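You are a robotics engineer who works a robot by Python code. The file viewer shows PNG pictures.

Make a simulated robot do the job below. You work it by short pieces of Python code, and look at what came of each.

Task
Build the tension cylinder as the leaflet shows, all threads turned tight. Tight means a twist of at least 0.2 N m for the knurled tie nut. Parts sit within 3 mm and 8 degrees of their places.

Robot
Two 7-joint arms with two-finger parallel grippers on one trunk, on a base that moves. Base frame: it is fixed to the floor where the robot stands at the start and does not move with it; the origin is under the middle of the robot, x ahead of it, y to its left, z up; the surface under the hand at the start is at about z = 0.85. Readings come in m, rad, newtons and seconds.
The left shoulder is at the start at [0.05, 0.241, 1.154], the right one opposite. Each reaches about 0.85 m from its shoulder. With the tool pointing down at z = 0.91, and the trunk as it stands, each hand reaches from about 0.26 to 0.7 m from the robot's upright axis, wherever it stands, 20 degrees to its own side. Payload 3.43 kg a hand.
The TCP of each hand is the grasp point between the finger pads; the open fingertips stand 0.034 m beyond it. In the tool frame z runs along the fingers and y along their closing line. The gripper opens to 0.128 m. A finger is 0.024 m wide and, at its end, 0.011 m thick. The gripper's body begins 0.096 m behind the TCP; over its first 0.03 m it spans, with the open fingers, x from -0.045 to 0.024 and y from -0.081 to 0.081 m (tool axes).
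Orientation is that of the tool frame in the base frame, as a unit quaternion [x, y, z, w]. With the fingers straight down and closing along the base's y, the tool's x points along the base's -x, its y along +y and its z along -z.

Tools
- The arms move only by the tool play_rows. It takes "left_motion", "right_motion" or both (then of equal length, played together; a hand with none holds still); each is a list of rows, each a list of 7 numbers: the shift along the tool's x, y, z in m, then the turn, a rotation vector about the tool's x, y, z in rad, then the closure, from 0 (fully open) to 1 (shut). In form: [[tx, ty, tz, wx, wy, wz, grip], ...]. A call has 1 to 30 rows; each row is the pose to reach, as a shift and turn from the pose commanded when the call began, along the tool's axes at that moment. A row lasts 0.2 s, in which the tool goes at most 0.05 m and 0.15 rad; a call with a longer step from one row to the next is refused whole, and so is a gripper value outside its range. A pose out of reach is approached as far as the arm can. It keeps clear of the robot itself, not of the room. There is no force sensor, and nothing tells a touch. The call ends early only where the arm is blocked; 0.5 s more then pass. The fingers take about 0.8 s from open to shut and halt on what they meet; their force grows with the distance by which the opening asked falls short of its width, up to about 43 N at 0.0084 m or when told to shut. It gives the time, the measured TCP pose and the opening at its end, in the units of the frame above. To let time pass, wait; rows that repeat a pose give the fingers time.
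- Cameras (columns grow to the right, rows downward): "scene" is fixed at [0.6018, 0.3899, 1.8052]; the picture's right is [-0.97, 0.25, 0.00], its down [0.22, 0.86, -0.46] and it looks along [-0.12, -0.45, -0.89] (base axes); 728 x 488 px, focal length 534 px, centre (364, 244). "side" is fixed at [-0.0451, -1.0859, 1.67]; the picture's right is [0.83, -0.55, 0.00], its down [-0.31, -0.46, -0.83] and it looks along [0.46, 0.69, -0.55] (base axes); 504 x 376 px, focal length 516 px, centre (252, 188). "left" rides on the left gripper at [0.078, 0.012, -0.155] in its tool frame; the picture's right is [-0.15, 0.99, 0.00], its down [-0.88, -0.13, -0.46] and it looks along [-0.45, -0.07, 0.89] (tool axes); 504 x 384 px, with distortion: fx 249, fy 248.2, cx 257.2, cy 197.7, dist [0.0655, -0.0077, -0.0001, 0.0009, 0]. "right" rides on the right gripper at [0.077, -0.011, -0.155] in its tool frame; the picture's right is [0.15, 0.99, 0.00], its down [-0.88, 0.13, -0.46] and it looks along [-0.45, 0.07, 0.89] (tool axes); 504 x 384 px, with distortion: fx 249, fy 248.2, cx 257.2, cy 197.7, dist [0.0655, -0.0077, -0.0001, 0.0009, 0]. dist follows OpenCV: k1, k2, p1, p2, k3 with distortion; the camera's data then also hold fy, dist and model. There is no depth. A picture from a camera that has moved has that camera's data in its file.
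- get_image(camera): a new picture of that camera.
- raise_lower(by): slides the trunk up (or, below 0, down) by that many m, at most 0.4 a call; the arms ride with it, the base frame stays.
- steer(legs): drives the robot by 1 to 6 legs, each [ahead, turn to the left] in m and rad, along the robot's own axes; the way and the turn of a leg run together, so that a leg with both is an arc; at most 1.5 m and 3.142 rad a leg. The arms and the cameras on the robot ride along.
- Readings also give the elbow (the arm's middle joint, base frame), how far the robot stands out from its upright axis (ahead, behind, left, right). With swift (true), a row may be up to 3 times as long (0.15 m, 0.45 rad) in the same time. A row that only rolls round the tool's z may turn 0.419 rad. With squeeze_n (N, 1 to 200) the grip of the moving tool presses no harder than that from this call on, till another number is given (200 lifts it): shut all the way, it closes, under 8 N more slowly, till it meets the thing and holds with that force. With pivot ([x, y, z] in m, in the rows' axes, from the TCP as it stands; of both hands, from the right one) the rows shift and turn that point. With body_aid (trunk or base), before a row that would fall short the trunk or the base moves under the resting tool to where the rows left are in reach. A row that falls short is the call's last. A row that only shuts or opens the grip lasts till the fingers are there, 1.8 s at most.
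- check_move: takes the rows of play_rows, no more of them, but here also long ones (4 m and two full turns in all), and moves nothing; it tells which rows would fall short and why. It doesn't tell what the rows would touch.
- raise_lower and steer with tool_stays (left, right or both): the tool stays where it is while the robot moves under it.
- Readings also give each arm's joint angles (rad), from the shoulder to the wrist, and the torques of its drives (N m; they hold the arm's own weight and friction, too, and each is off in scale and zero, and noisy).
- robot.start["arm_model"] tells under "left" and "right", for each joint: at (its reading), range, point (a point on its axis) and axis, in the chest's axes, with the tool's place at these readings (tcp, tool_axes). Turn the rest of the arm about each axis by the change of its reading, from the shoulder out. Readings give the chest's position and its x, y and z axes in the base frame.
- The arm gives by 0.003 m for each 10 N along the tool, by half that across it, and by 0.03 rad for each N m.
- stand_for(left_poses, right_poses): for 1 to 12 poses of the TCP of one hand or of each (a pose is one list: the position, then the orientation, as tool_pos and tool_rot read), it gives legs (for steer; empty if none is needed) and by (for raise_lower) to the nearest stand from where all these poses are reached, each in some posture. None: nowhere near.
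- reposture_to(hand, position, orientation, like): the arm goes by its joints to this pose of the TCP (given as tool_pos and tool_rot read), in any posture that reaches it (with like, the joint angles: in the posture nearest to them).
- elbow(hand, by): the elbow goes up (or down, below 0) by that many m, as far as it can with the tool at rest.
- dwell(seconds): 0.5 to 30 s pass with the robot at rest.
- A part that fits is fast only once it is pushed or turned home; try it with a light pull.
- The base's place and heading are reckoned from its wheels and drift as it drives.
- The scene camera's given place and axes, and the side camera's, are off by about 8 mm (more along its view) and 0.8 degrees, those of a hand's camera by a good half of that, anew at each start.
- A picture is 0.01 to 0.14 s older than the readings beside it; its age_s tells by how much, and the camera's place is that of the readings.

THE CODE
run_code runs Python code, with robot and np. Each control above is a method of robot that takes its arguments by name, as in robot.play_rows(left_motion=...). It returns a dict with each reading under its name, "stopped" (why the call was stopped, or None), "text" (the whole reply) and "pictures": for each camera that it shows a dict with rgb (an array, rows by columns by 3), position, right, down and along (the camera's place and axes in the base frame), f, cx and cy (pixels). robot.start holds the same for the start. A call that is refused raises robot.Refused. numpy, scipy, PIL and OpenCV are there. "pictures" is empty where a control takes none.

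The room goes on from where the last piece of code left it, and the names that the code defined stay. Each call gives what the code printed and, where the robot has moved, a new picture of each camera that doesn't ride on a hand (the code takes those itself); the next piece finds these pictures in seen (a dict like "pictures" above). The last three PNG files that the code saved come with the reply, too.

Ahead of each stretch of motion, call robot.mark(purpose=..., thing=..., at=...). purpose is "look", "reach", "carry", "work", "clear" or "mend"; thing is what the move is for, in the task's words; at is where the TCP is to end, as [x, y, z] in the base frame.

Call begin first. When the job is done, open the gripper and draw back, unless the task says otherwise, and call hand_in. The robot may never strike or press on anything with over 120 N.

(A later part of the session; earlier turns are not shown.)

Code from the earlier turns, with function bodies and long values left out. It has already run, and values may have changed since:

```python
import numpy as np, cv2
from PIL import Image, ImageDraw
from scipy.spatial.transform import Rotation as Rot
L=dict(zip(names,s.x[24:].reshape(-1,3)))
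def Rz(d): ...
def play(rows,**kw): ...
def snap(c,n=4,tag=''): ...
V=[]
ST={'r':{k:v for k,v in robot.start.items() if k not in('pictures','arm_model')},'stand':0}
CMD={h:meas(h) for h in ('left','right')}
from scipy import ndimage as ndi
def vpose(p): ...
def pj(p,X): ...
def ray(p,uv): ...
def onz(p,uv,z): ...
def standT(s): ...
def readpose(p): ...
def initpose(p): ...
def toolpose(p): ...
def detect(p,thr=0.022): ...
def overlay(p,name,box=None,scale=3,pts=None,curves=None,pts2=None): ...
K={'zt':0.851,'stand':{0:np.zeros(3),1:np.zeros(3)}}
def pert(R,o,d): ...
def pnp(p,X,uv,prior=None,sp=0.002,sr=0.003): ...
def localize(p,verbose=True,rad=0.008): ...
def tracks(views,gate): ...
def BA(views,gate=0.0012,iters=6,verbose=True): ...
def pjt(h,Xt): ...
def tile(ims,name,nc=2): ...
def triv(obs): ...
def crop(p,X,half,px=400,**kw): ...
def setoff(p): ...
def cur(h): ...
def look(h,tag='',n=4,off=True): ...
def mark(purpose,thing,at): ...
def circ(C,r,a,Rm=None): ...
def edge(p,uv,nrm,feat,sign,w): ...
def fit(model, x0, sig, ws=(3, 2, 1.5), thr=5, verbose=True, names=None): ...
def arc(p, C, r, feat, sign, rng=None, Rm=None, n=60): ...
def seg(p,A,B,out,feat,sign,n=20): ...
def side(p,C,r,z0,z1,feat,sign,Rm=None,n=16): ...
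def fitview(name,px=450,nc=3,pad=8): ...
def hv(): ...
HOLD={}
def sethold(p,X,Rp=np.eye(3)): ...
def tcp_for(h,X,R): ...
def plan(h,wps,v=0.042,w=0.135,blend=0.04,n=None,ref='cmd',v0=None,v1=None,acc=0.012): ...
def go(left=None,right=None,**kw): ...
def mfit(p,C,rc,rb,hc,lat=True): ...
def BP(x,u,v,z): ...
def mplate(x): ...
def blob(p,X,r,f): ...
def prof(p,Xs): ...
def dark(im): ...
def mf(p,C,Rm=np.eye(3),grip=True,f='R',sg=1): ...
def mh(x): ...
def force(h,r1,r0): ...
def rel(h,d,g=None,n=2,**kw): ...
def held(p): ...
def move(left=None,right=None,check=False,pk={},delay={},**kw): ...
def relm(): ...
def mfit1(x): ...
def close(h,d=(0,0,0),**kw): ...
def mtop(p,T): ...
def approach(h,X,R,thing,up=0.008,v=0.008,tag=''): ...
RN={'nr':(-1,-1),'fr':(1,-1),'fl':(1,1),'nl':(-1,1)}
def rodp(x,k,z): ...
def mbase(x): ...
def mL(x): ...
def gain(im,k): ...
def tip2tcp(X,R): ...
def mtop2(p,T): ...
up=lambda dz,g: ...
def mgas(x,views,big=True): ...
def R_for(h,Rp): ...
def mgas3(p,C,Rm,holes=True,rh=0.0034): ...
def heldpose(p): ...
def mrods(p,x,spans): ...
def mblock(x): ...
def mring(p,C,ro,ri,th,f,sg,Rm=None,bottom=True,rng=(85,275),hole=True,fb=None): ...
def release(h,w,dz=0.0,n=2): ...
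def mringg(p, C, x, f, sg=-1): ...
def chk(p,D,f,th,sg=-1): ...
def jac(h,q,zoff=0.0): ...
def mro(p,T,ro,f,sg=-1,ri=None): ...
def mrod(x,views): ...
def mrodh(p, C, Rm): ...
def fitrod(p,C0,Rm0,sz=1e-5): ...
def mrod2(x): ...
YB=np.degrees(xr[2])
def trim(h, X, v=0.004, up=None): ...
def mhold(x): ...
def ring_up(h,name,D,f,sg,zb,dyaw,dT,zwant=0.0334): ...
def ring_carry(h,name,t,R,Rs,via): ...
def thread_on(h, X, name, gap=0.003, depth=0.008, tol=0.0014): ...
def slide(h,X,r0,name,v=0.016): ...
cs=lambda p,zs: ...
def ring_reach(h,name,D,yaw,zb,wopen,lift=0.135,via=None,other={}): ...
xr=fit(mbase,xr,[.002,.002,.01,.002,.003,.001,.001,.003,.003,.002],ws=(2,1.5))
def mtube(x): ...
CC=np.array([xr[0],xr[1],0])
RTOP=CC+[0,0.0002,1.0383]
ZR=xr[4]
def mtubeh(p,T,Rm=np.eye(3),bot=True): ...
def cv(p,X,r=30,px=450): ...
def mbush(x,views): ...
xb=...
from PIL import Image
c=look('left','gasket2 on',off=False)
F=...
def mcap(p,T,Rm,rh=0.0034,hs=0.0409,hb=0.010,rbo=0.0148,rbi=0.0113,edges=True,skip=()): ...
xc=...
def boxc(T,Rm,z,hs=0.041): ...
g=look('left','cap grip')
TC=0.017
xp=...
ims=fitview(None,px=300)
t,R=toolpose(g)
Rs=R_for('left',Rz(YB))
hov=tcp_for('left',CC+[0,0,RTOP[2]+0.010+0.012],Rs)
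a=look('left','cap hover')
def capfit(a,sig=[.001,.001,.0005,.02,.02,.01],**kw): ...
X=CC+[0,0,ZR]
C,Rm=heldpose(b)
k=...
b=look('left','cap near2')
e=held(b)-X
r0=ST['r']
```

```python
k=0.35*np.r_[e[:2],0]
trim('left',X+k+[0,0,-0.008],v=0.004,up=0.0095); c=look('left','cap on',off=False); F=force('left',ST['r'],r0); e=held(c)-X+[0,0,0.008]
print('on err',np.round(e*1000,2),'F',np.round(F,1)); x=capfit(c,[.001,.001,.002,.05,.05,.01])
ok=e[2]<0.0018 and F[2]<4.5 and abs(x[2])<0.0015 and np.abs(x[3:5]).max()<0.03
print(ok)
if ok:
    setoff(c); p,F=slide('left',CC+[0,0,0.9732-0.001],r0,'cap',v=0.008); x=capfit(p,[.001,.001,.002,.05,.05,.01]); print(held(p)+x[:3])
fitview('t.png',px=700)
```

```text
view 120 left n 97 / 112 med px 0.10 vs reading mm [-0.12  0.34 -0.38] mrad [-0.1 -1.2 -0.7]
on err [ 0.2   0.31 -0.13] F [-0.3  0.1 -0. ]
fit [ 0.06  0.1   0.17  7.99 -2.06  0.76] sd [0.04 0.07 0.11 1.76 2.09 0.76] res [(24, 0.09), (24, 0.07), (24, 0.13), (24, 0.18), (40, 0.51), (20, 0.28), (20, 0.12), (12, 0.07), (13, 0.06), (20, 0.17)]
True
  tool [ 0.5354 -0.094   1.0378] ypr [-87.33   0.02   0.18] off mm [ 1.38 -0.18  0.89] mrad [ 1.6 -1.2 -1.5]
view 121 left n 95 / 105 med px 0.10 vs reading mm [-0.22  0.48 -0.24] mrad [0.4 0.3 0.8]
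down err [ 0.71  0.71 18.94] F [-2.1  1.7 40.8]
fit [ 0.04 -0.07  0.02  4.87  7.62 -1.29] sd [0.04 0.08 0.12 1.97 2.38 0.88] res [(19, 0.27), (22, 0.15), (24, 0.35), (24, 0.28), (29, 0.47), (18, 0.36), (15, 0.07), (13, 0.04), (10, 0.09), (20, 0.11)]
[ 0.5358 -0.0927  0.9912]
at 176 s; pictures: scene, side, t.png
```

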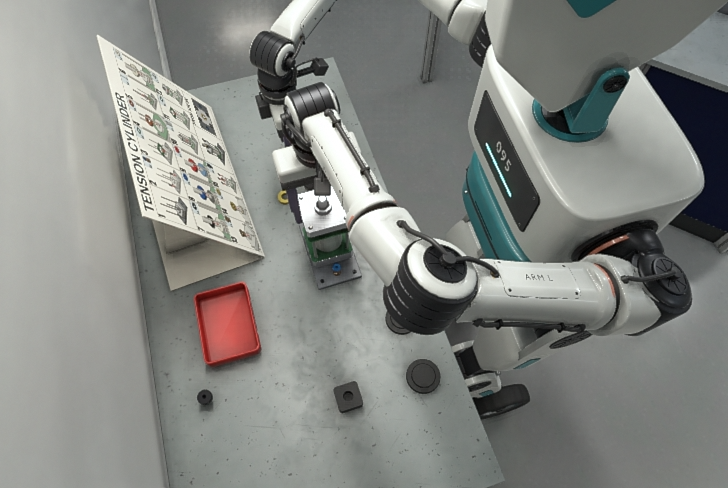

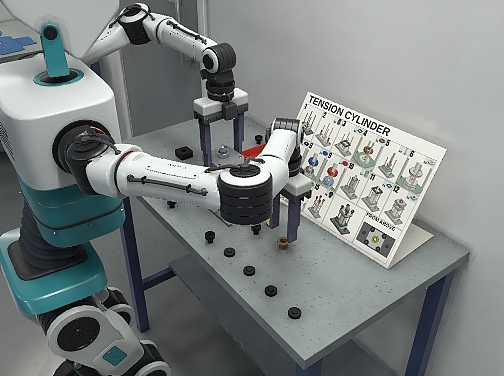

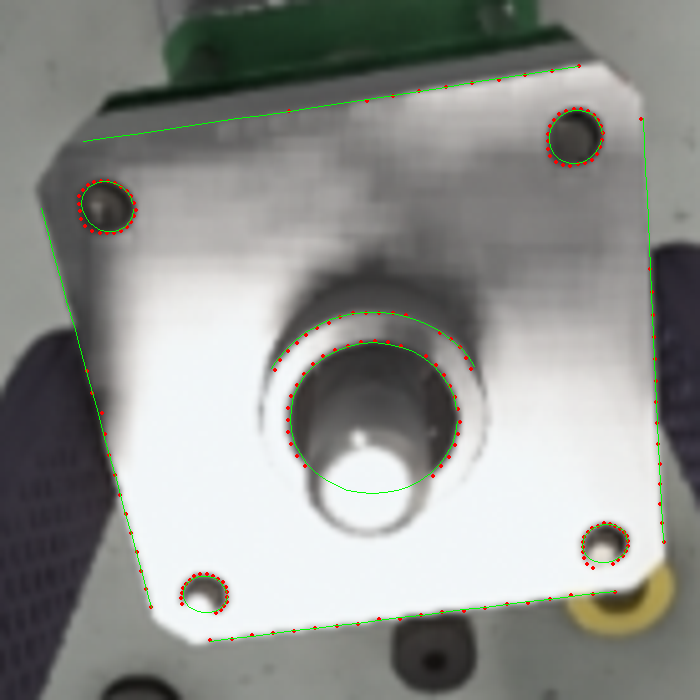

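```python
ZS=0.9912
mark('mend','top cap',tcp_for('left',CC+[0,0,ZS+0.002],Rs))
trim('left',CC+[-0.0002,-0.0002,ZS+0.002],v=0.008)
b=look('left','cap eased'); F=force('left',ST['r'],r0); C,Rm=heldpose(b); x=capfit(b,[.001,.001,.002,.05,.05,.01])
print(np.round((C-CC-[0,0,ZS])*1000,2), np.round(Rot.from_matrix(Rm).as_euler('ZYX',degrees=True),2),F)
for k in RN: print(k,np.round((C+Rm@np.array([RN[k][0],RN[k][1],0])*0.032-rodp(xr,k,ZS))*1000,2))
T=C+Rm[:,2]*TC
tile([crop(b,rodp(xr,k,ZR),0.008,px=350,curves=[pj(b,circ(rodp(xr,k,ZR),0.002,np.linspace(0,6.3,30)))]) for k in RN],'t.png',4)
```

```text
view 122 left n 88 / 100 med px 0.09 vs reading mm [0.09 0.57 0.37] mrad [ 1.3 -0.2 -0.9]
  tool [ 0.535  -0.0936  1.0288] ypr [-87.33   0.03   0.16] off mm [1.37 0.72 0.62] mrad [ 1.7 -0.9 -1.5]
fit [-0.03 -0.1   0.14  4.86 10.82 -0.69] sd [0.04 0.07 0.12 1.83 2.28 0.85] res [(24, 0.28), (24, 0.17), (24, 0.26), (24, 0.23), (28, 0.41), (20, 0.27), (15, 0.1), (12, 0.07), (10, 0.09), (20, 0.11)]
[-0.22  0.71  1.73] [ 2.67 -0.18 -0.11] [ 0.1382 -0.0179 -1.1164]
nr [-0.26  0.81  1.69]
fr [-0.32  0.67  1.9 ]
fl [-0.19  0.61  1.77]
nl [-0.12  0.74  1.57]
at 177 s; pictures: scene, side, t.png
```

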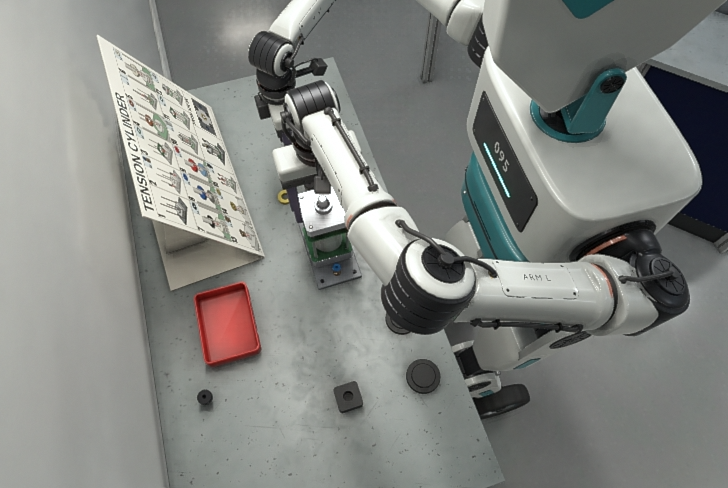

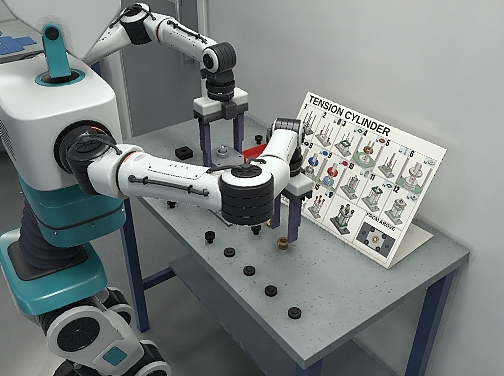

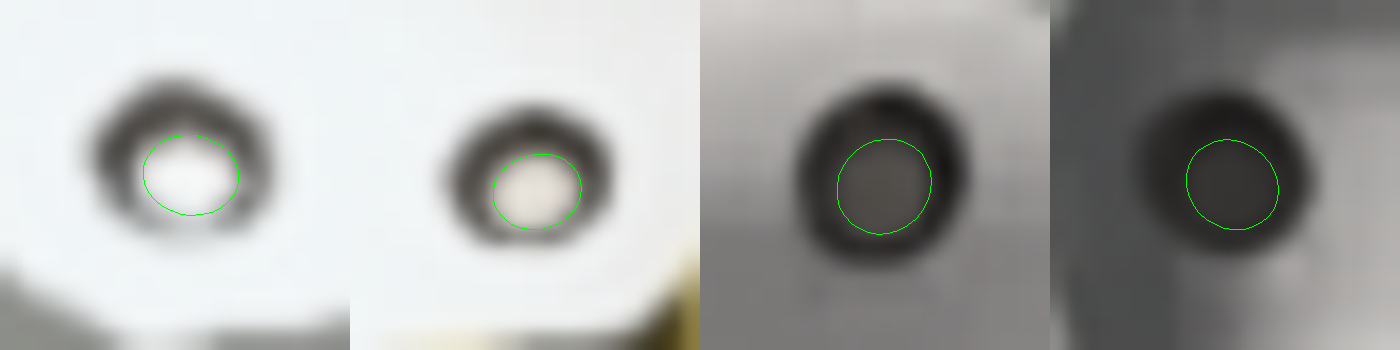

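```python
r0=ST['r']
trim('left',CC+[0,0,ZS-0.003],v=0.003,up=0.004)
c=look('left','cap try',off=False); F=force('left',ST['r'],r0); C,Rm=heldpose(c)
print(np.round((C-CC-[0,0,ZS-0.003])*1000,2), np.round(Rot.from_matrix(Rm).as_euler('ZYX',degrees=True),2),F)
```

```text
view 123 left n 99 / 111 med px 0.08 vs reading mm [-0.08  0.94 -0.73] mrad [-1.6 -1.7  0.7]
[ 0.72 -0.6   2.42] [ 2.66 -0.35  0.03] [-0.0458  0.4612  7.7921]
at 178 s; pictures: scene, side
```

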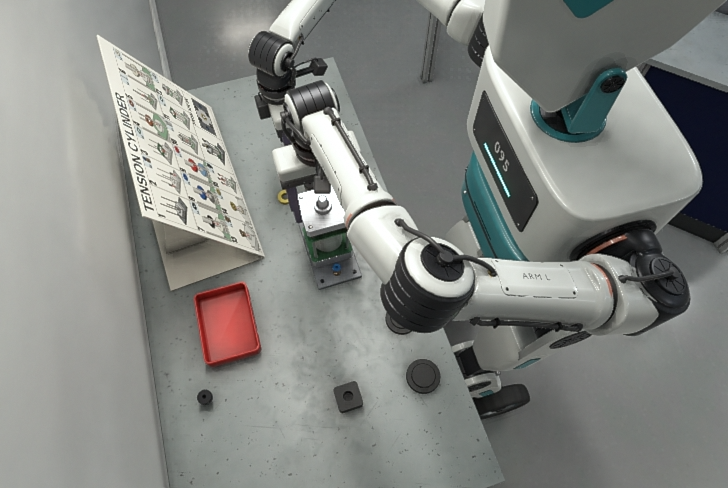

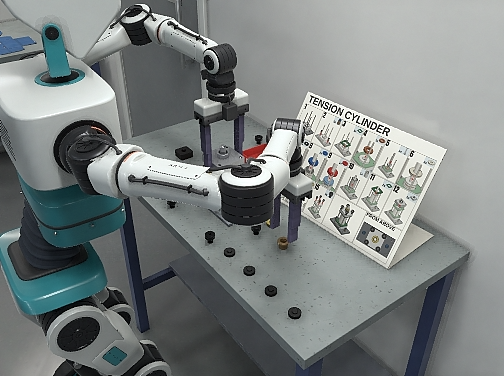

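```python
e=C-CC; u=-np.r_[e[:2],0]/np.hypot(*e[:2])
rel('left',u*0.0013,n=2)
c=look('left','cap slid',off=False); F=force('left',ST['r'],r0); C,Rm=heldpose(c)
print(np.round((C-CC-[0,0,ZS-0.003])*1000,2), np.round(Rot.from_matrix(Rm).as_euler('ZYX',degrees=True),2),F)
```

```text
view 124 left n 92 / 101 med px 0.08 vs reading mm [-0.12  0.58 -0.67] mrad [ 0.3 -1.8  0.9]
[ 0.65 -0.65  2.32] [ 2.67 -0.37  0.16] [ 1.2227 -0.1969  7.5233]
at 179 s; pictures: scene, side
```

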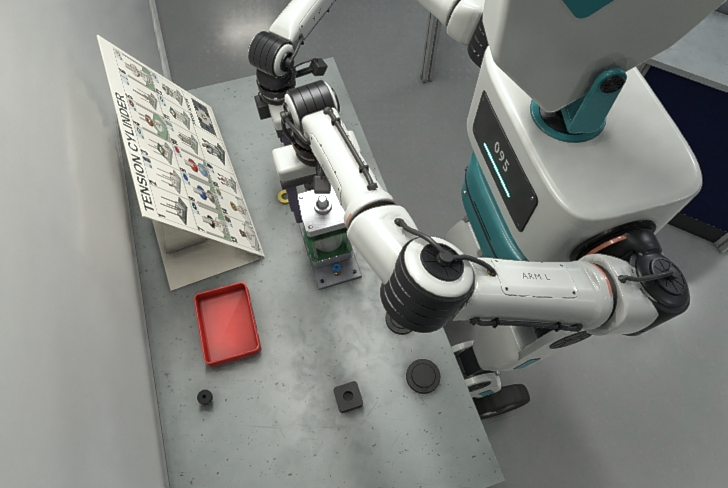

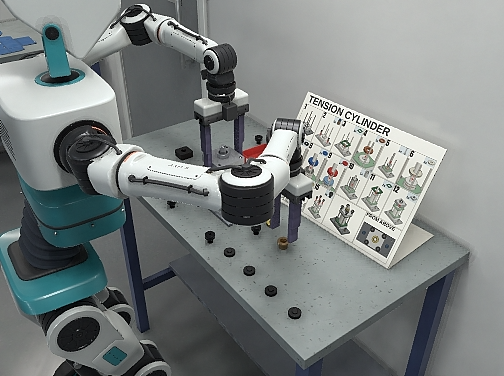

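```python
Rb_=Rz(YB)
def gb(z): return boxc(CC+[0,0,z],Rb_,0,0.0408)
ps=snap('side',4); initpose(ps) if 'Rc' not in ps else None
ims=[crop(V[i],CC+[0,0.035,0.975],0.055,px=700,curves=[pj(V[i],gb(z)) for z in (0.9732,0.969)]) for i in (117,118)]
ims.append(crop(ps,CC+[0,0,0.97],0.08,px=700,curves=[pj(ps,gb(z)) for z in (0.9732,)]))
ims.append(crop(ps,CC+[0,0,0.97],0.08,px=700))
tile(ims,'t.png',2)
```

```text
at 179 s; pictures: t.png
```

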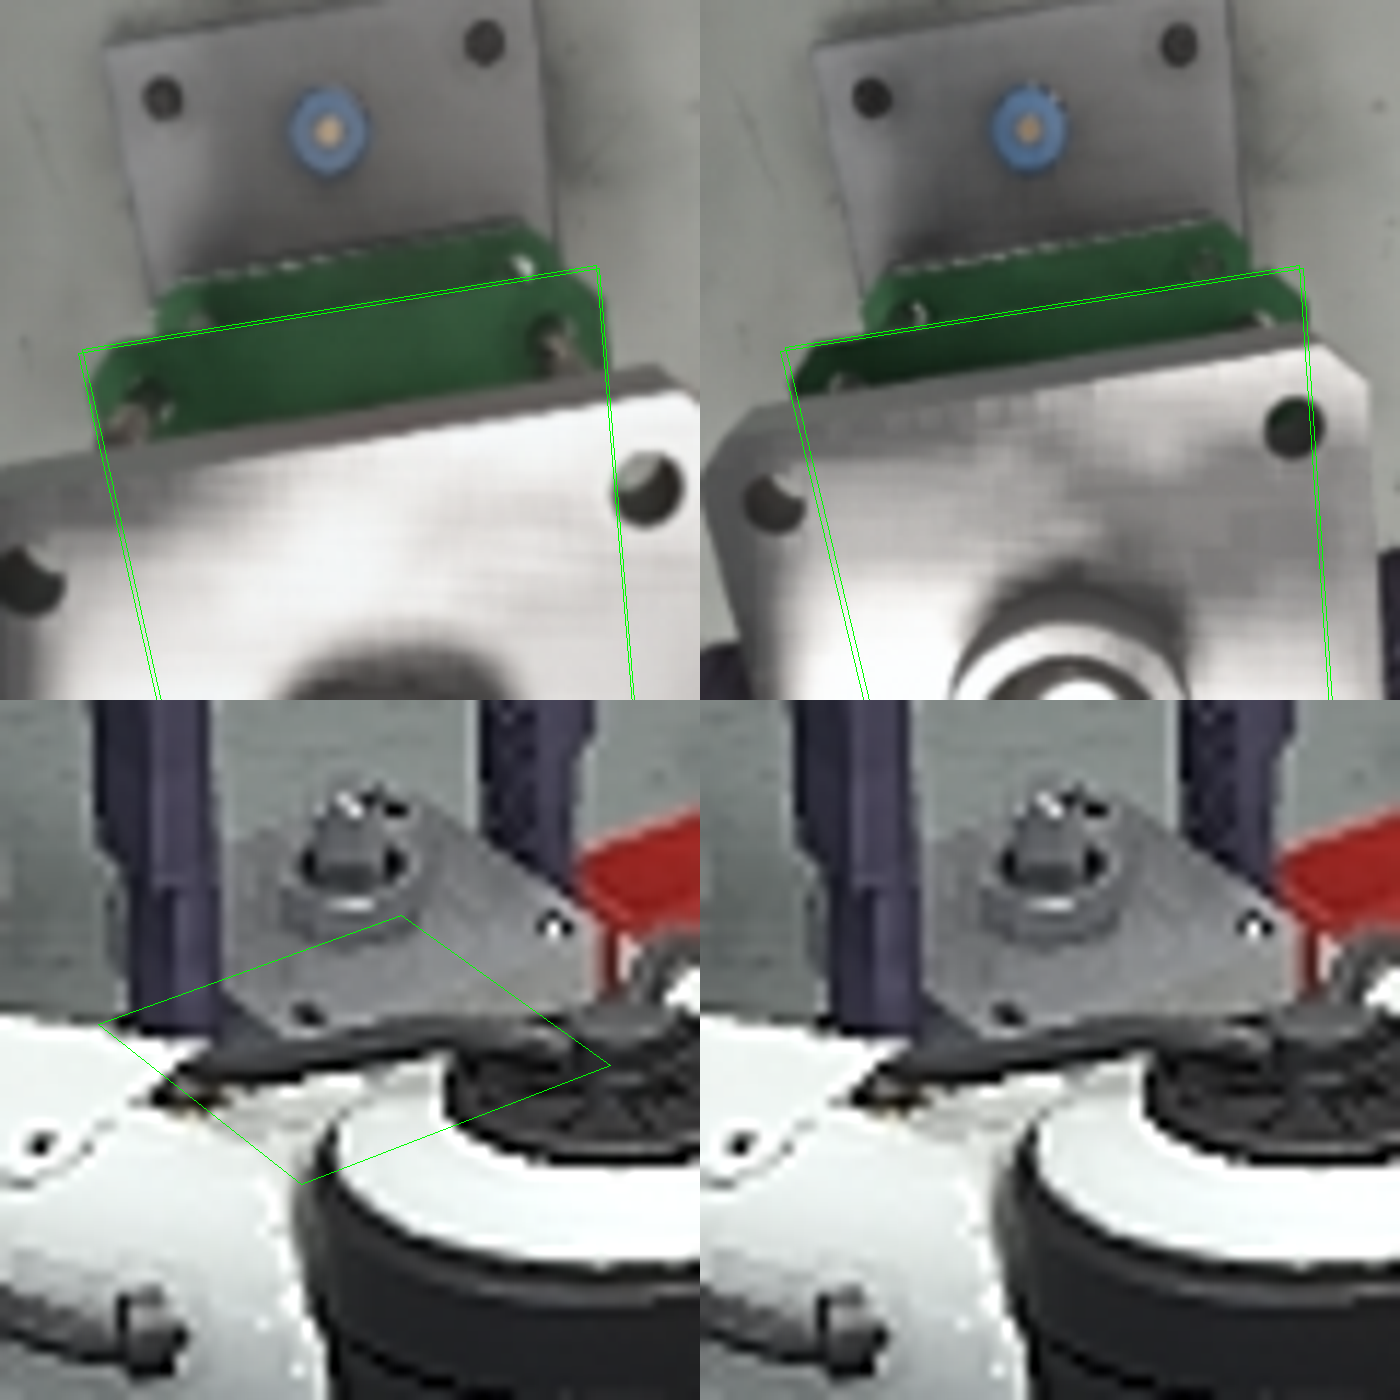

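```python
rel('left',u*0.0008+[0,0,0.0018],n=2)
c=look('left','cap slid2',off=False); F=force('left',ST['r'],r0); C,Rm=heldpose(c)
print(np.round((C-CC-[0,0,ZS])*1000,2), np.round(Rot.from_matrix(Rm).as_euler('ZYX',degrees=True),2),F, 'aim',np.round((cur('left')[0]+cur('left')[1]@HOLD['left'][0]-CC-[0,0,ZS])*1000,2))
```

```text
view 126 left n 94 / 107 med px 0.08 vs reading mm [-0.34  0.81  0.09] mrad [-1.9 -1.2 -0.2]
[-1.02  0.55 -0.9 ] [ 2.74 -0.27 -0.19] [ 1.3234 -0.486  -0.0089] aim [-1.61  1.35 -1.2 ]
at 180 s; pictures: scene, side
```

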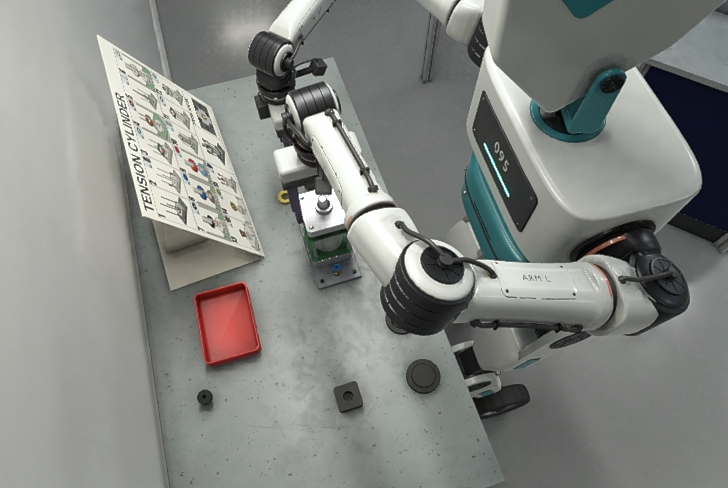

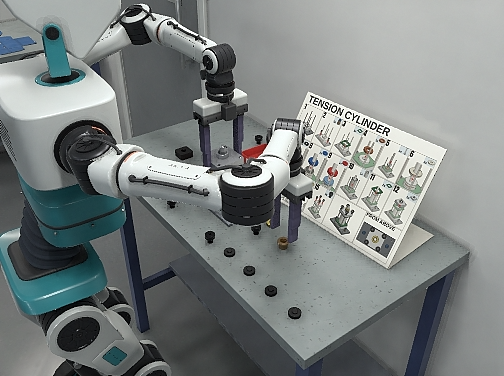

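```python
aim=lambda h:cur(h)[0]+cur(h)[1]@HOLD[h][0]
e=C-CC; u=-np.r_[e[:2],0]/np.hypot(*e[:2]); a0=aim('left'); Rc_=CMD['left'][1]
P=[CC+[0,0,0.9890]+u*s for s in (-0.0008,0.0002,0.0011,0.002)]
play({'left':[[*(float(v) for v in Rc_.T@(q-a0)),0,0,0,1.0] for q in P]})
c=look('left','cap slid3',off=False); F=force('left',ST['r'],r0); C,Rm=heldpose(c)
print(np.round((C-CC-[0,0,ZS])*1000,2), np.round(Rot.from_matrix(Rm).as_euler('ZYX',degrees=True),2),F, 'aim',np.round((aim('left')-CC-[0,0,ZS])*1000,2))
```

```text
view 127 left n 97 / 106 med px 0.10 vs reading mm [-0.3   0.25 -0.71] mrad [-0.8 -0.9  0. ]
[ 0.56 -1.06 -2.39] [ 2.75 -0.16 -0.03] [-2.189   1.4067  1.1777] aim [ 1.76 -0.96 -2.2 ]
at 182 s; pictures: scene, side
```

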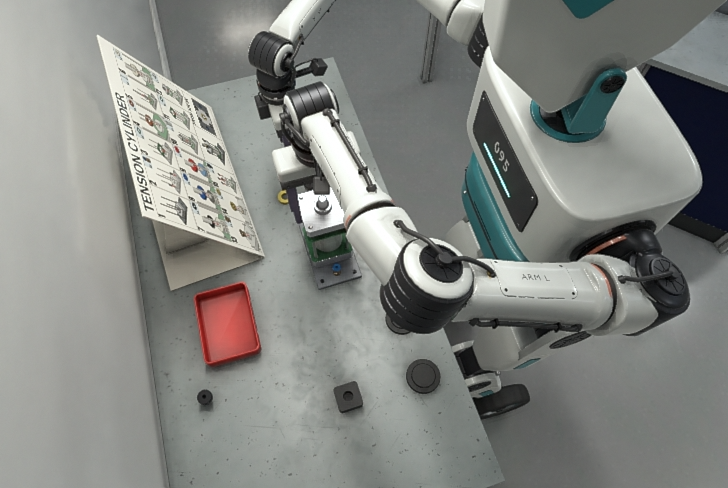

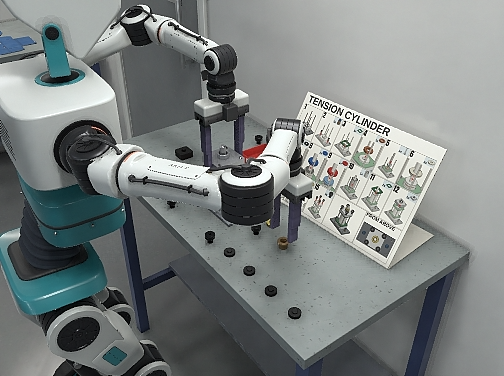

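```python
mark('carry','top cap',tcp_for('left',CC+[0,0,0.9732],Rs))
def stepto(h,Xq,n=2,tag=''):
    a0=aim(h); rel(h,np.array(Xq)-a0,n=n); c=look(h,tag,off=False); F=force(h,ST['r'],r0); C,Rm=heldpose(c)
    print('  at',np.round((C-CC)*1000,2),'aim',np.round((np.array(Xq)-CC)*1000,2),'ypr',np.round(Rot.from_matrix(Rm).as_euler('ZYX',degrees=True),2),'F',np.round(F,1)); return c,C,F
c,C,F=stepto('left',CC+[0,0,0.9815],3)
if C[2]<0.9825 and F[2]<5:
    c,C,F=stepto('left',CC+[0,0,0.9760],2)
    if C[2]<0.977 and F[2]<5:
        c,C,F=stepto('left',CC+[0,0,0.9705],2)
x=capfit(c,[.001,.001,.002,.05,.05,.01])
Image.fromarray(c['rgb']).resize((1008,768)).save('t.png')
```

```text
view 128 left n 95 / 106 med px 0.08 vs reading mm [1.24 0.4  0.17] mrad [-0.7 -0.  -0.4]
  at [  0.75  -0.92 981.3 ] aim [  0.    0.  981.5] ypr [ 2.74 -0.14 -0.1 ] F [-0.9  0.5  1.3]
view 129 left n 87 / 95 med px 0.09 vs reading mm [0.1  0.22 0.14] mrad [-0.1 -1.1 -0.4]
  at [  0.38  -0.86 975.2 ] aim [  0.   0. 976.] ypr [ 2.7  -0.18 -0.13] F [-0.5  0.7  0.7]
view 130 left n 82 / 93 med px 0.08 vs reading mm [-0.56  0.41  0.81] mrad [ 0.2 -0.1  0.3]
  at [  0.39  -0.9  974.52] aim [  0.    0.  970.5] ypr [ 2.75 -0.31 -0.29] F [-0.4  3.1 10. ]
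fit [-0.03 -0.19 -0.18  3.07 10.88 -1.  ] sd [0.04 0.07 0.12 1.99 2.4  0.93] res [(19, 0.23), (18, 0.13), (18, 0.34), (15, 0.23), (25, 0.49), (18, 0.38), (19, 0.15), (12, 0.07), (14, 0.11), (19, 0.07)]
at 184 s; pictures: scene, side, t.png
```

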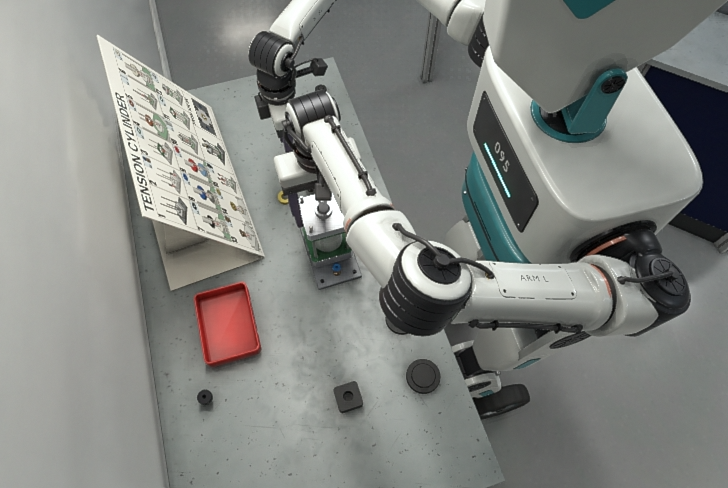

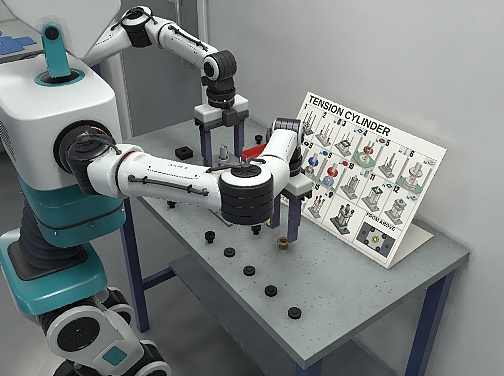

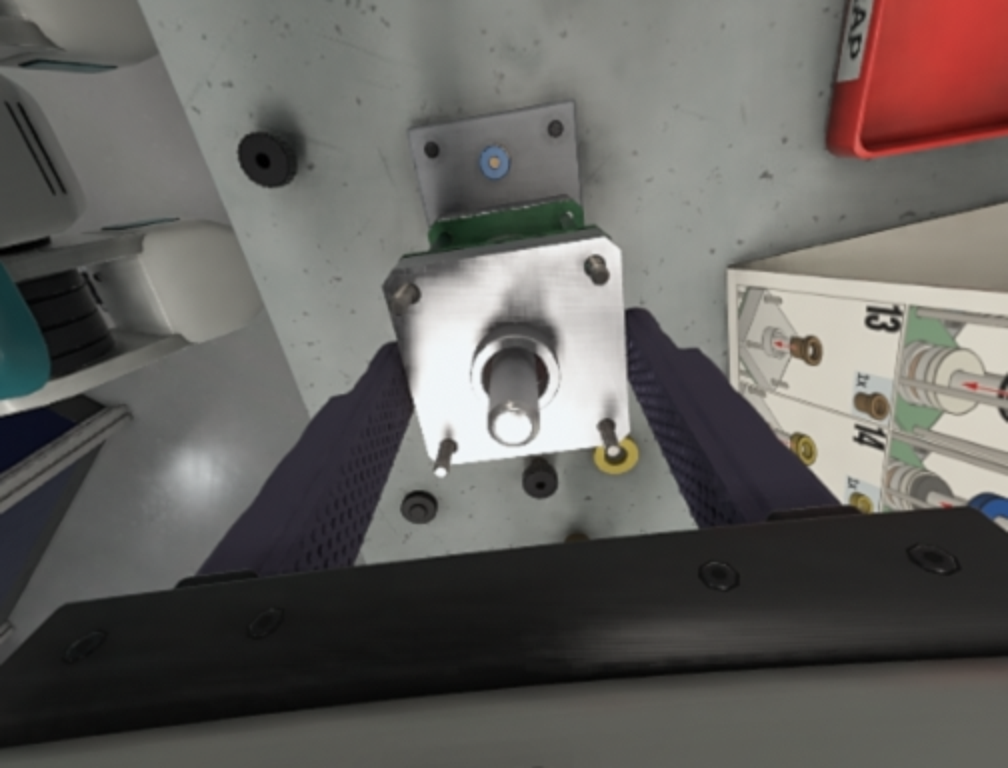

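```python
ZCAP=0.9914; CAPC=C.copy()
def good(X,lim=(15,490,15,270),dmax=0.36):
    out=[]
    for q in V:
        if q['cam'] in('left','right') and q.get('n',0)>15:
            d=(X-q['oc'])@q['Rc']
            if d[2]>0.05 and np.hypot(d[0],d[1])/d[2]<1.2:
                u=pj(q,np.array([X]))[0]
                if lim[0]<u[0]<lim[1] and lim[2]<u[1]<lim[3] and np.linalg.norm(d)<dmax: out.append((q['id'],q['cam'][0],round(float(np.linalg.norm(d)),2),round(float(np.degrees(np.arccos((q['oc']-X)[2]/np.linalg.norm(d)))))))
    return out
for n in ('bush','yellow','nutA','nutB','nutC','nutD'): print(n,good(L[n]))
```

```text
bush [(36, 'r', 0.3, 43), (45, 'r', 0.27, 48), (46, 'r', 0.27, 49), (53, 'r', 0.3, 43), (82, 'r', 0.28, 44), (90, 'r', 0.31, 28), (99, 'r', 0.26, 34), (100, 'r', 0.26, 34), (105, 'r', 0.35, 44), (106, 'r', 0.35, 43), (107, 'r', 0.23, 20)]
yellow [(23, 'r', 0.26, 26), (24, 'r', 0.26, 31), (25, 'r', 0.25, 32), (26, 'r', 0.25, 31), (28, 'r', 0.25, 32), (29, 'r', 0.25, 32), (31, 'r', 0.28, 35), (32, 'r', 0.27, 35), (33, 'r', 0.26, 37), (34, 'r', 0.26, 37), (47, 'r', 0.3, 39), (48, 'r', 0.3, 39), (49, 'r', 0.3, 40), (50, 'r', 0.3, 40), (51, 'r', 0.3, 40), (69, 'r', 0.31, 38), (70, 'r', 0.31, 38), (80, 'r', 0.31, 37), (81, 'r', 0.31, 37), (88, 'r', 0.32, 37), (89, 'r', 0.31, 37), (96, 'l', 0.34, 41), (97, 'l', 0.34, 41), (104, 'r', 0.36, 32), (105, 'r', 0.33, 35), (106, 'r', 0.33, 35), (107, 'r', 0.27, 33)]
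nutA [(23, 'r', 0.24, 26), (24, 'r', 0.24, 31), (31, 'r', 0.26, 35), (32, 'r', 0.25, 36), (33, 'r', 0.24, 38), (34, 'r', 0.24, 38), (36, 'r', 0.32, 47), (47, 'r', 0.27, 36), (48, 'r', 0.26, 37), (49, 'r', 0.26, 37), (50, 'r', 0.26, 37), (51, 'r', 0.26, 37), (53, 'r', 0.28, 38), (69, 'r', 0.27, 35), (70, 'r', 0.27, 35), (80, 'r', 0.28, 34), (81, 'r', 0.28, 34), (82, 'r', 0.27, 44), (83, 'r', 0.26, 47), (84, 'r', 0.26, 47), (88, 'r', 0.28, 34), (89, 'r', 0.28, 34), (96, 'l', 0.33, 43), (97, 'l', 0.33, 43), (101, 'r', 0.35, 27), (102, 'r', 0.34, 28), (103, 'r', 0.34, 28), (104, 'r', 0.33, 29), (105, 'r', 0.29, 33), (106, 'r', 0.29, 32), (107, 'r', 0.23, 27), (113, 'l', 0.35, 38)]
nutB [(23, 'r', 0.25, 30), (24, 'r', 0.25, 33), (25, 'r', 0.24, 34), (26, 'r', 0.24, 34), (28, 'r', 0.23, 34), (29, 'r', 0.24, 34), (31, 'r', 0.26, 36), (32, 'r', 0.25, 36), (33, 'r', 0.24, 38), (34, 'r', 0.24, 38), (53, 'r', 0.23, 20), (64, 'r', 0.19, 25), (65, 'r', 0.19, 24), (79, 'r', 0.36, 17), (82, 'r', 0.24, 34), (83, 'r', 0.22, 38), (84, 'r', 0.22, 37), (96, 'l', 0.33, 43), (97, 'l', 0.32, 43), (113, 'l', 0.35, 38), (130, 'l', 0.36, 37)]
nutC [(14, 'l', 0.24, 47), (15, 'l', 0.23, 48), (16, 'l', 0.22, 51), (17, 'l', 0.22, 51), (18, 'l', 0.22, 51), (19, 'l', 0.29, 40), (38, 'l', 0.36, 21), (39, 'l', 0.35, 22), (40, 'l', 0.33, 22), (41, 'l', 0.24, 33), (43, 'l', 0.23, 33), (47, 'r', 0.24, 23), (48, 'r', 0.23, 24), (49, 'r', 0.23, 24), (50, 'r', 0.23, 24), (51, 'r', 0.23, 24), (57, 'l', 0.35, 21), (58, 'l', 0.34, 22), (59, 'l', 0.33, 23), (61, 'l', 0.33, 23), (62, 'l', 0.33, 23), (68, 'r', 0.36, 15), (69, 'r', 0.24, 23), (70, 'r', 0.24, 23), (79, 'r', 0.36, 15), (80, 'r', 0.25, 23), (81, 'r', 0.25, 22), (87, 'r', 0.36, 15), (88, 'r', 0.25, 22), (89, 'r', 0.25, 22), (96, 'l', 0.27, 28), (97, 'l',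 0.27, 28), (101, 'r', 0.32, 17), (102, 'r', 0.31, 18), (103, 'r', 0.31, 18), (104, 'r', 0.3, 18), (105, 'r', 0.27, 21), (106, 'r', 0.27, 21), (110, 'l', 0.35, 21), (111, 'l', 0.35, 22), (112, 'l', 0.33, 23), (113, 'l', 0.31, 25), (118, 'l', 0.35, 21), (119, 'l', 0.35, 21), (120, 'l', 0.34, 22), (121, 'l', 0.33, 23), (122, 'l', 0.33, 23), (123, 'l', 0.33, 23), (124, 'l', 0.33, 23), (126, 'l', 0.33, 23), (127, 'l', 0.33, 23), (128, 'l', 0.32, 24), (129, 'l', 0.31, 24), (130, 'l', 0.31, 24)]
nutD [(6, 'l', 0.31, 34), (8, 'l', 0.18, 36), (11, 'l', 0.2, 30), (12, 'l', 0.16, 35), (13, 'l', 0.16, 35), (20, 'r', 0.31, 43), (114, 'l', 0.26, 36), (115, 'l', 0.23, 40), (116, 'l', 0.23, 41)]
at 184 s; pictures: none, as the robot has not moved
```

```python
def br(im,g=1.0): 
    a=np.array(im).astype(float)/255; return Image.fromarray((np.clip(a,0,1)**g*255).astype(np.uint8))
ims=[crop(V[i],xb[:3]-[0,0,0.008],0.025,px=400) for i in (45,46,82,107)]
ims+=[crop(V[i],L['yellow']-[0,0,0.004],0.025,px=400) for i in (33,49,96,107)]
ims+=[br(crop(V[i],L[n]-[0,0,0.012],0.025,px=400),0.5) for i,n in ((16,'nutC'),(15,'nutC'),(83,'nutA'),(64,'nutB'),(12,'nutD'),(8,'nutD'),(115,'nutD'),(1,'nutA'))]
tile(ims,'t.png',4)
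```

```text
at 184 s; pictures: t.png
```

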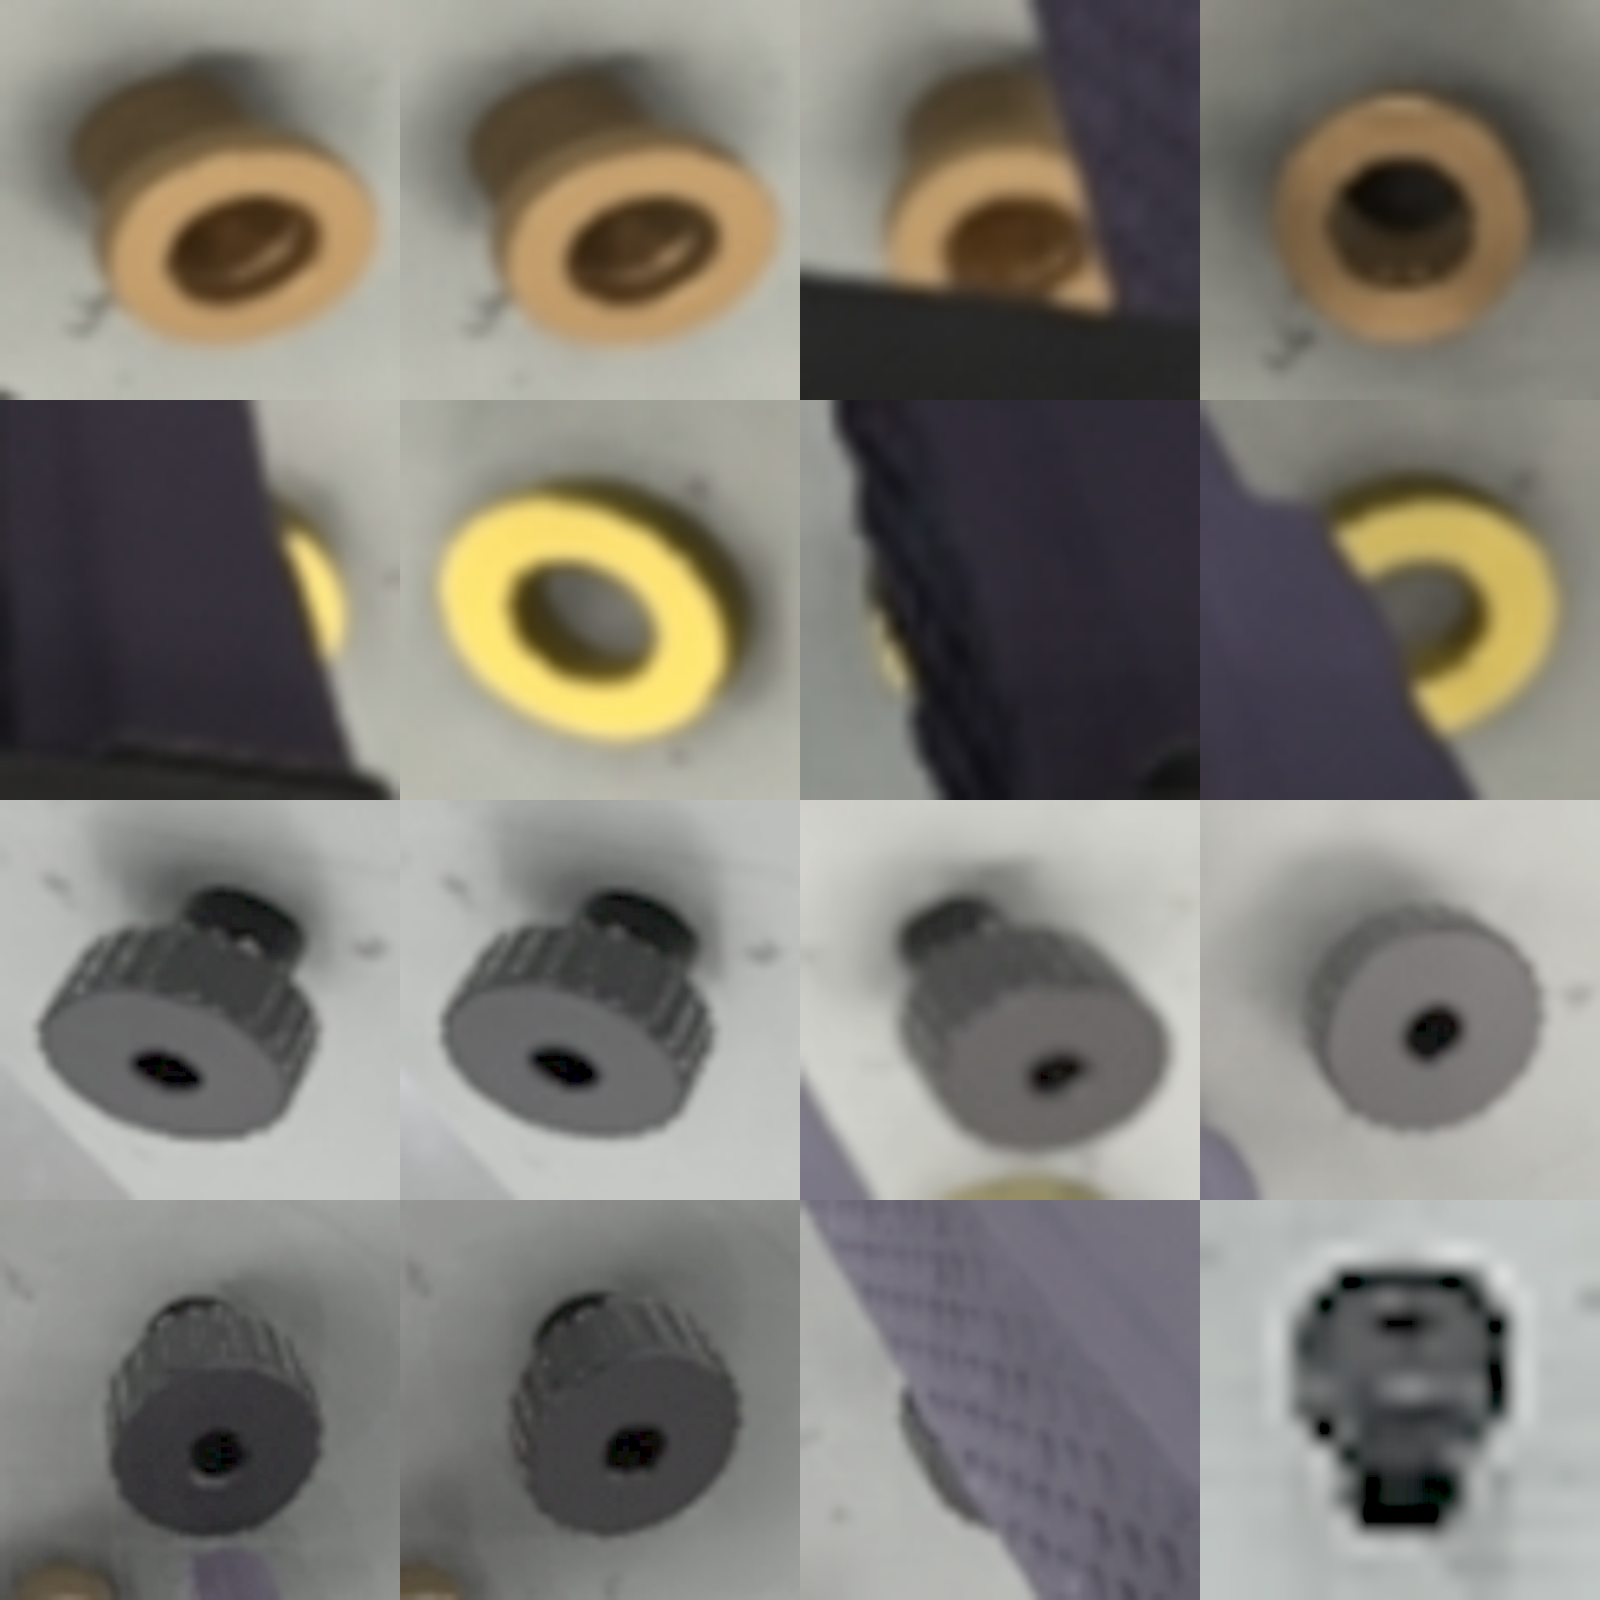

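```python
def mnut(p,T,r=0.012,rh=0.003,th=0.014,Rm=None,bottom=True):
    up_=np.array([0,0,1.]) if Rm is None else Rm[:,2]
    M=[arc(p,T,r,'lum',1,(100,260),Rm),arc(p,T,rh,'lum',1,None,Rm,n=24)]
    if bottom: M+=side(p,T,r,-th*0.85,-0.001,'lum',1,Rm,n=8)
    return M
def mnut_full(x,views):
    M=[]
    for p in views:
        M+=mnut(p,x[:3],x[3],x[4],x[5])+[arc(p,x[:3]-[0,0,x[5]],x[3],'lum',1,(45,80)),arc(p,x[:3]-[0,0,x[5]],x[3],'lum',1,(-80,-45))]
        if (p['oc']-x[:3])[2]/np.linalg.norm(p['oc']-x[:3])<0.72: M.append(arc(p,[x[0],x[1],K['zt']],x[6],'lum',1,(-60,60)))
    return M
xn=fit(lambda x:mnut_full(x,[V[i] for i in (14,16,18,41,43,48,106)]),[*L['nutC'],0.012,0.003,0.013,0.006],[.002,.002,.002,.001,.001,.003,.002],ws=(3,2,1.5))
ims=fitview(None,px=375)[:4]
xy=fit(lambda x:sum([mring(V[i],x[:3],x[3],x[4],x[5],'yel',-1,fb=('lum',1))+[arc(V[i],x[:3],x[3],'lum',-1,(-60,60))] for i in (23,49,69,104,106)],[]),[*L['yellow'],0.016,0.0085,0.008],[.002,.002,.002,.001,.001,.002],ws=(3,2,1.5))
ims+=fitview(None,px=375)[:4]
ims+=[crop(V[i],xb[:3]-[0,0,0.008],0.022,px=375,curves=[pj(V[i],circ(xb[:3]-[0,0,z],r,np.linspace(0,6.3,60))) for z,r in ((0.004,0.015),(xb[2]-K['zt'],0.011))]) for i in (45,46,106,36)]
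tile(ims,'t.png',4)
```

```text
fit [414.67 -19.67 876.22  12.41   3.43  10.66   6.6 ] sd [0.02 0.01 0.04 0.02 0.02 0.1  0.05] res [(26, 0.12), (24, 0.26), (8, 0.3), (8, 0.21), (5, 0.08), (6, 0.07), (20, 0.04), (26, 0.11), (24, 0.35), (8, 0.37), (8, 0.23), (6, 0.1)]
fit [ 595.73 -231.62  859.36   15.99    8.03    7.51] sd [0.13 0.12 0.24 0.02 0.03 0.09] res [(10, 0.12), (1, 1.32), (4, 0.46), (2, 0.1), (31, 0.07), (40, 0.11), (23, 0.07), (20, 0.07), (31, 0.07), (40, 0.13), (23, 0.11), (20, 0.07)]
at 184 s; pictures: t.png
```

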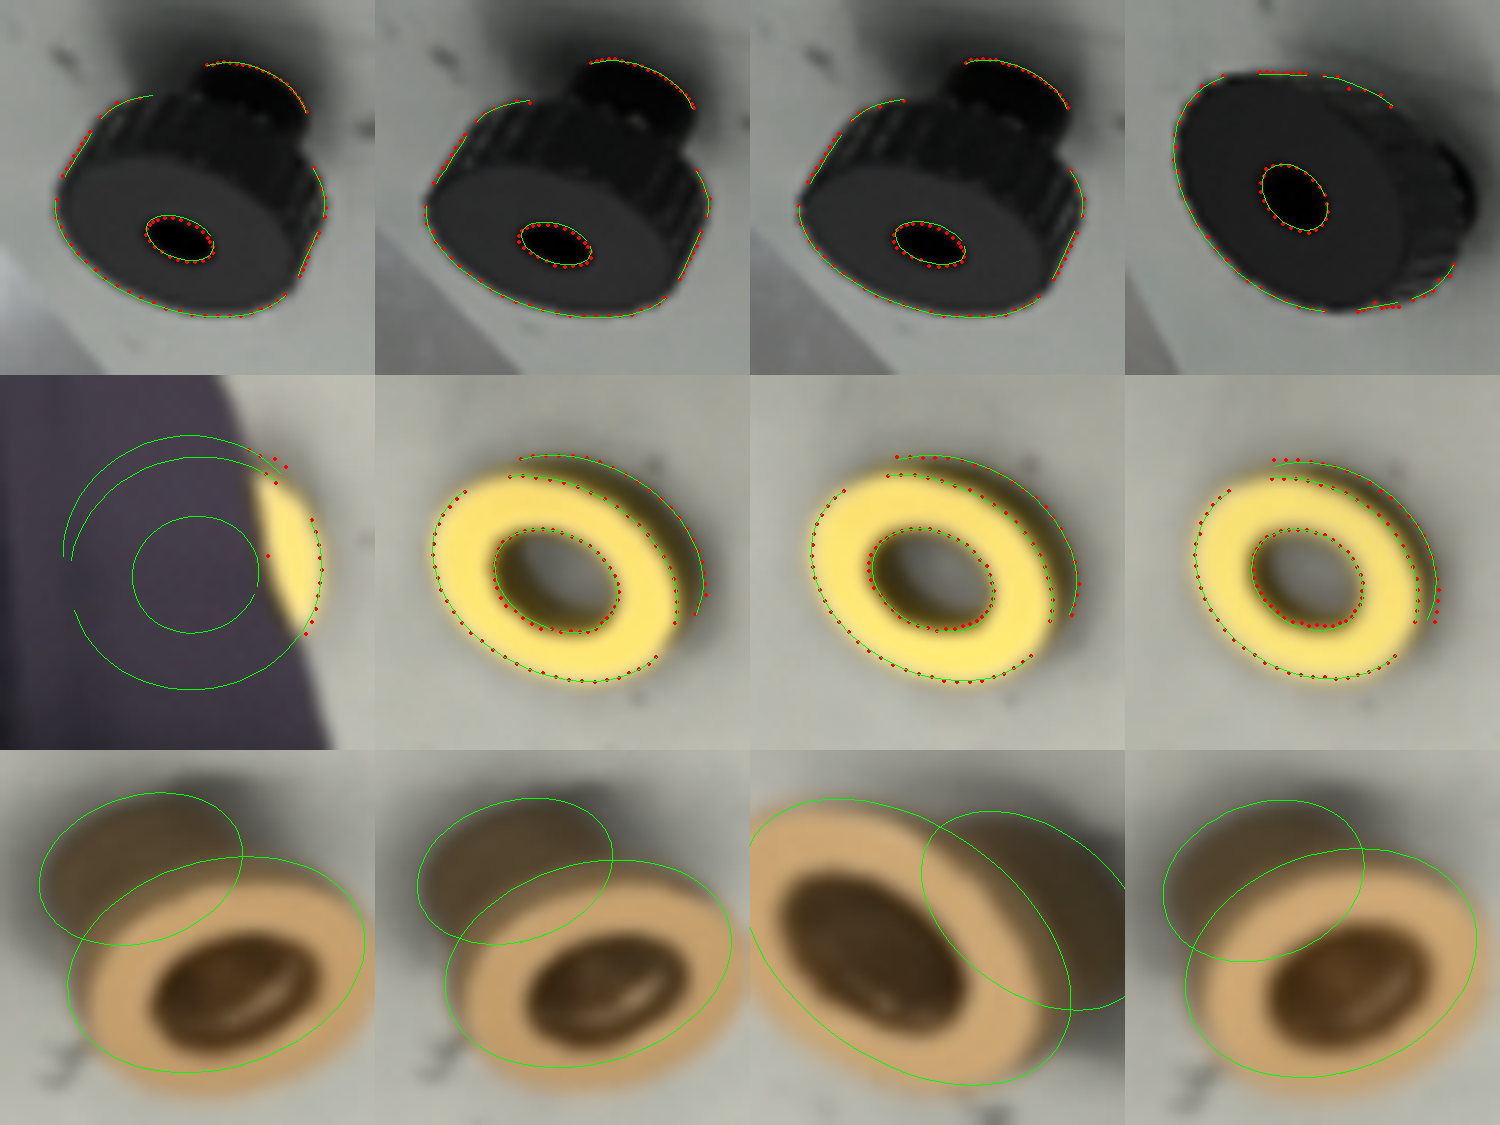

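```python
def rectify(p,h,xplane,y0,y1,z0,z1,s=8):
    ys=np.arange(y0,y1,0.001/s); zs=np.arange(z0,z1,0.001/s); Y,Z=np.meshgrid(ys,zs)
    U=pjt(h,np.c_[np.full(Y.size,xplane),Y.ravel(),Z.ravel()])
    im=np.stack([ndi.map_coordinates(p['rgb'][...,k].astype(float),[U[:,1],U[:,0]],order=1) for k in range(3)],-1).reshape(*Y.shape,3)
    im=Image.fromarray((255*(im/255)**0.7).astype(np.uint8)); d=ImageDraw.Draw(im)
    for y in np.arange(np.ceil(y0*100)/100,y1,0.01): d.line([((y-y0)*1000*s,0),((y-y0)*1000*s,im.size[1])],fill=(0,255,0)); d.text(((y-y0)*1000*s+2,2),'%d'%round(y*1000),fill=(255,255,0))
    for z in np.arange(np.ceil(z0*100)/100,z1,0.01): d.line([(0,(z-z0)*1000*s),(im.size[0],(z-z0)*1000*s)],fill=(0,255,0)); d.text((2,(z-z0)*1000*s+2),'%d'%round(z*1000),fill=(255,255,0))
    return im
from PIL import ImageDraw
im=rectify(V[107],'right',0.012,-0.07,0.07,-0.05,0.045,s=9); im.save('t.png'); print(ST['r']['right_gripper_width'])
ps=snap('side',4); initpose(ps) if 'Rc' not in ps else None
t,R=toolpose(V[130]); pc_=snap('scene',4); initpose(pc_) if 'Rc' not in pc_ else None
tile([crop(ps,cur('right')[0],0.07,px=600),crop(ps,t,0.08,px=600)],'u.png',2)
```

```text
0.0545
at 184 s; pictures: t.png, u.png
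```

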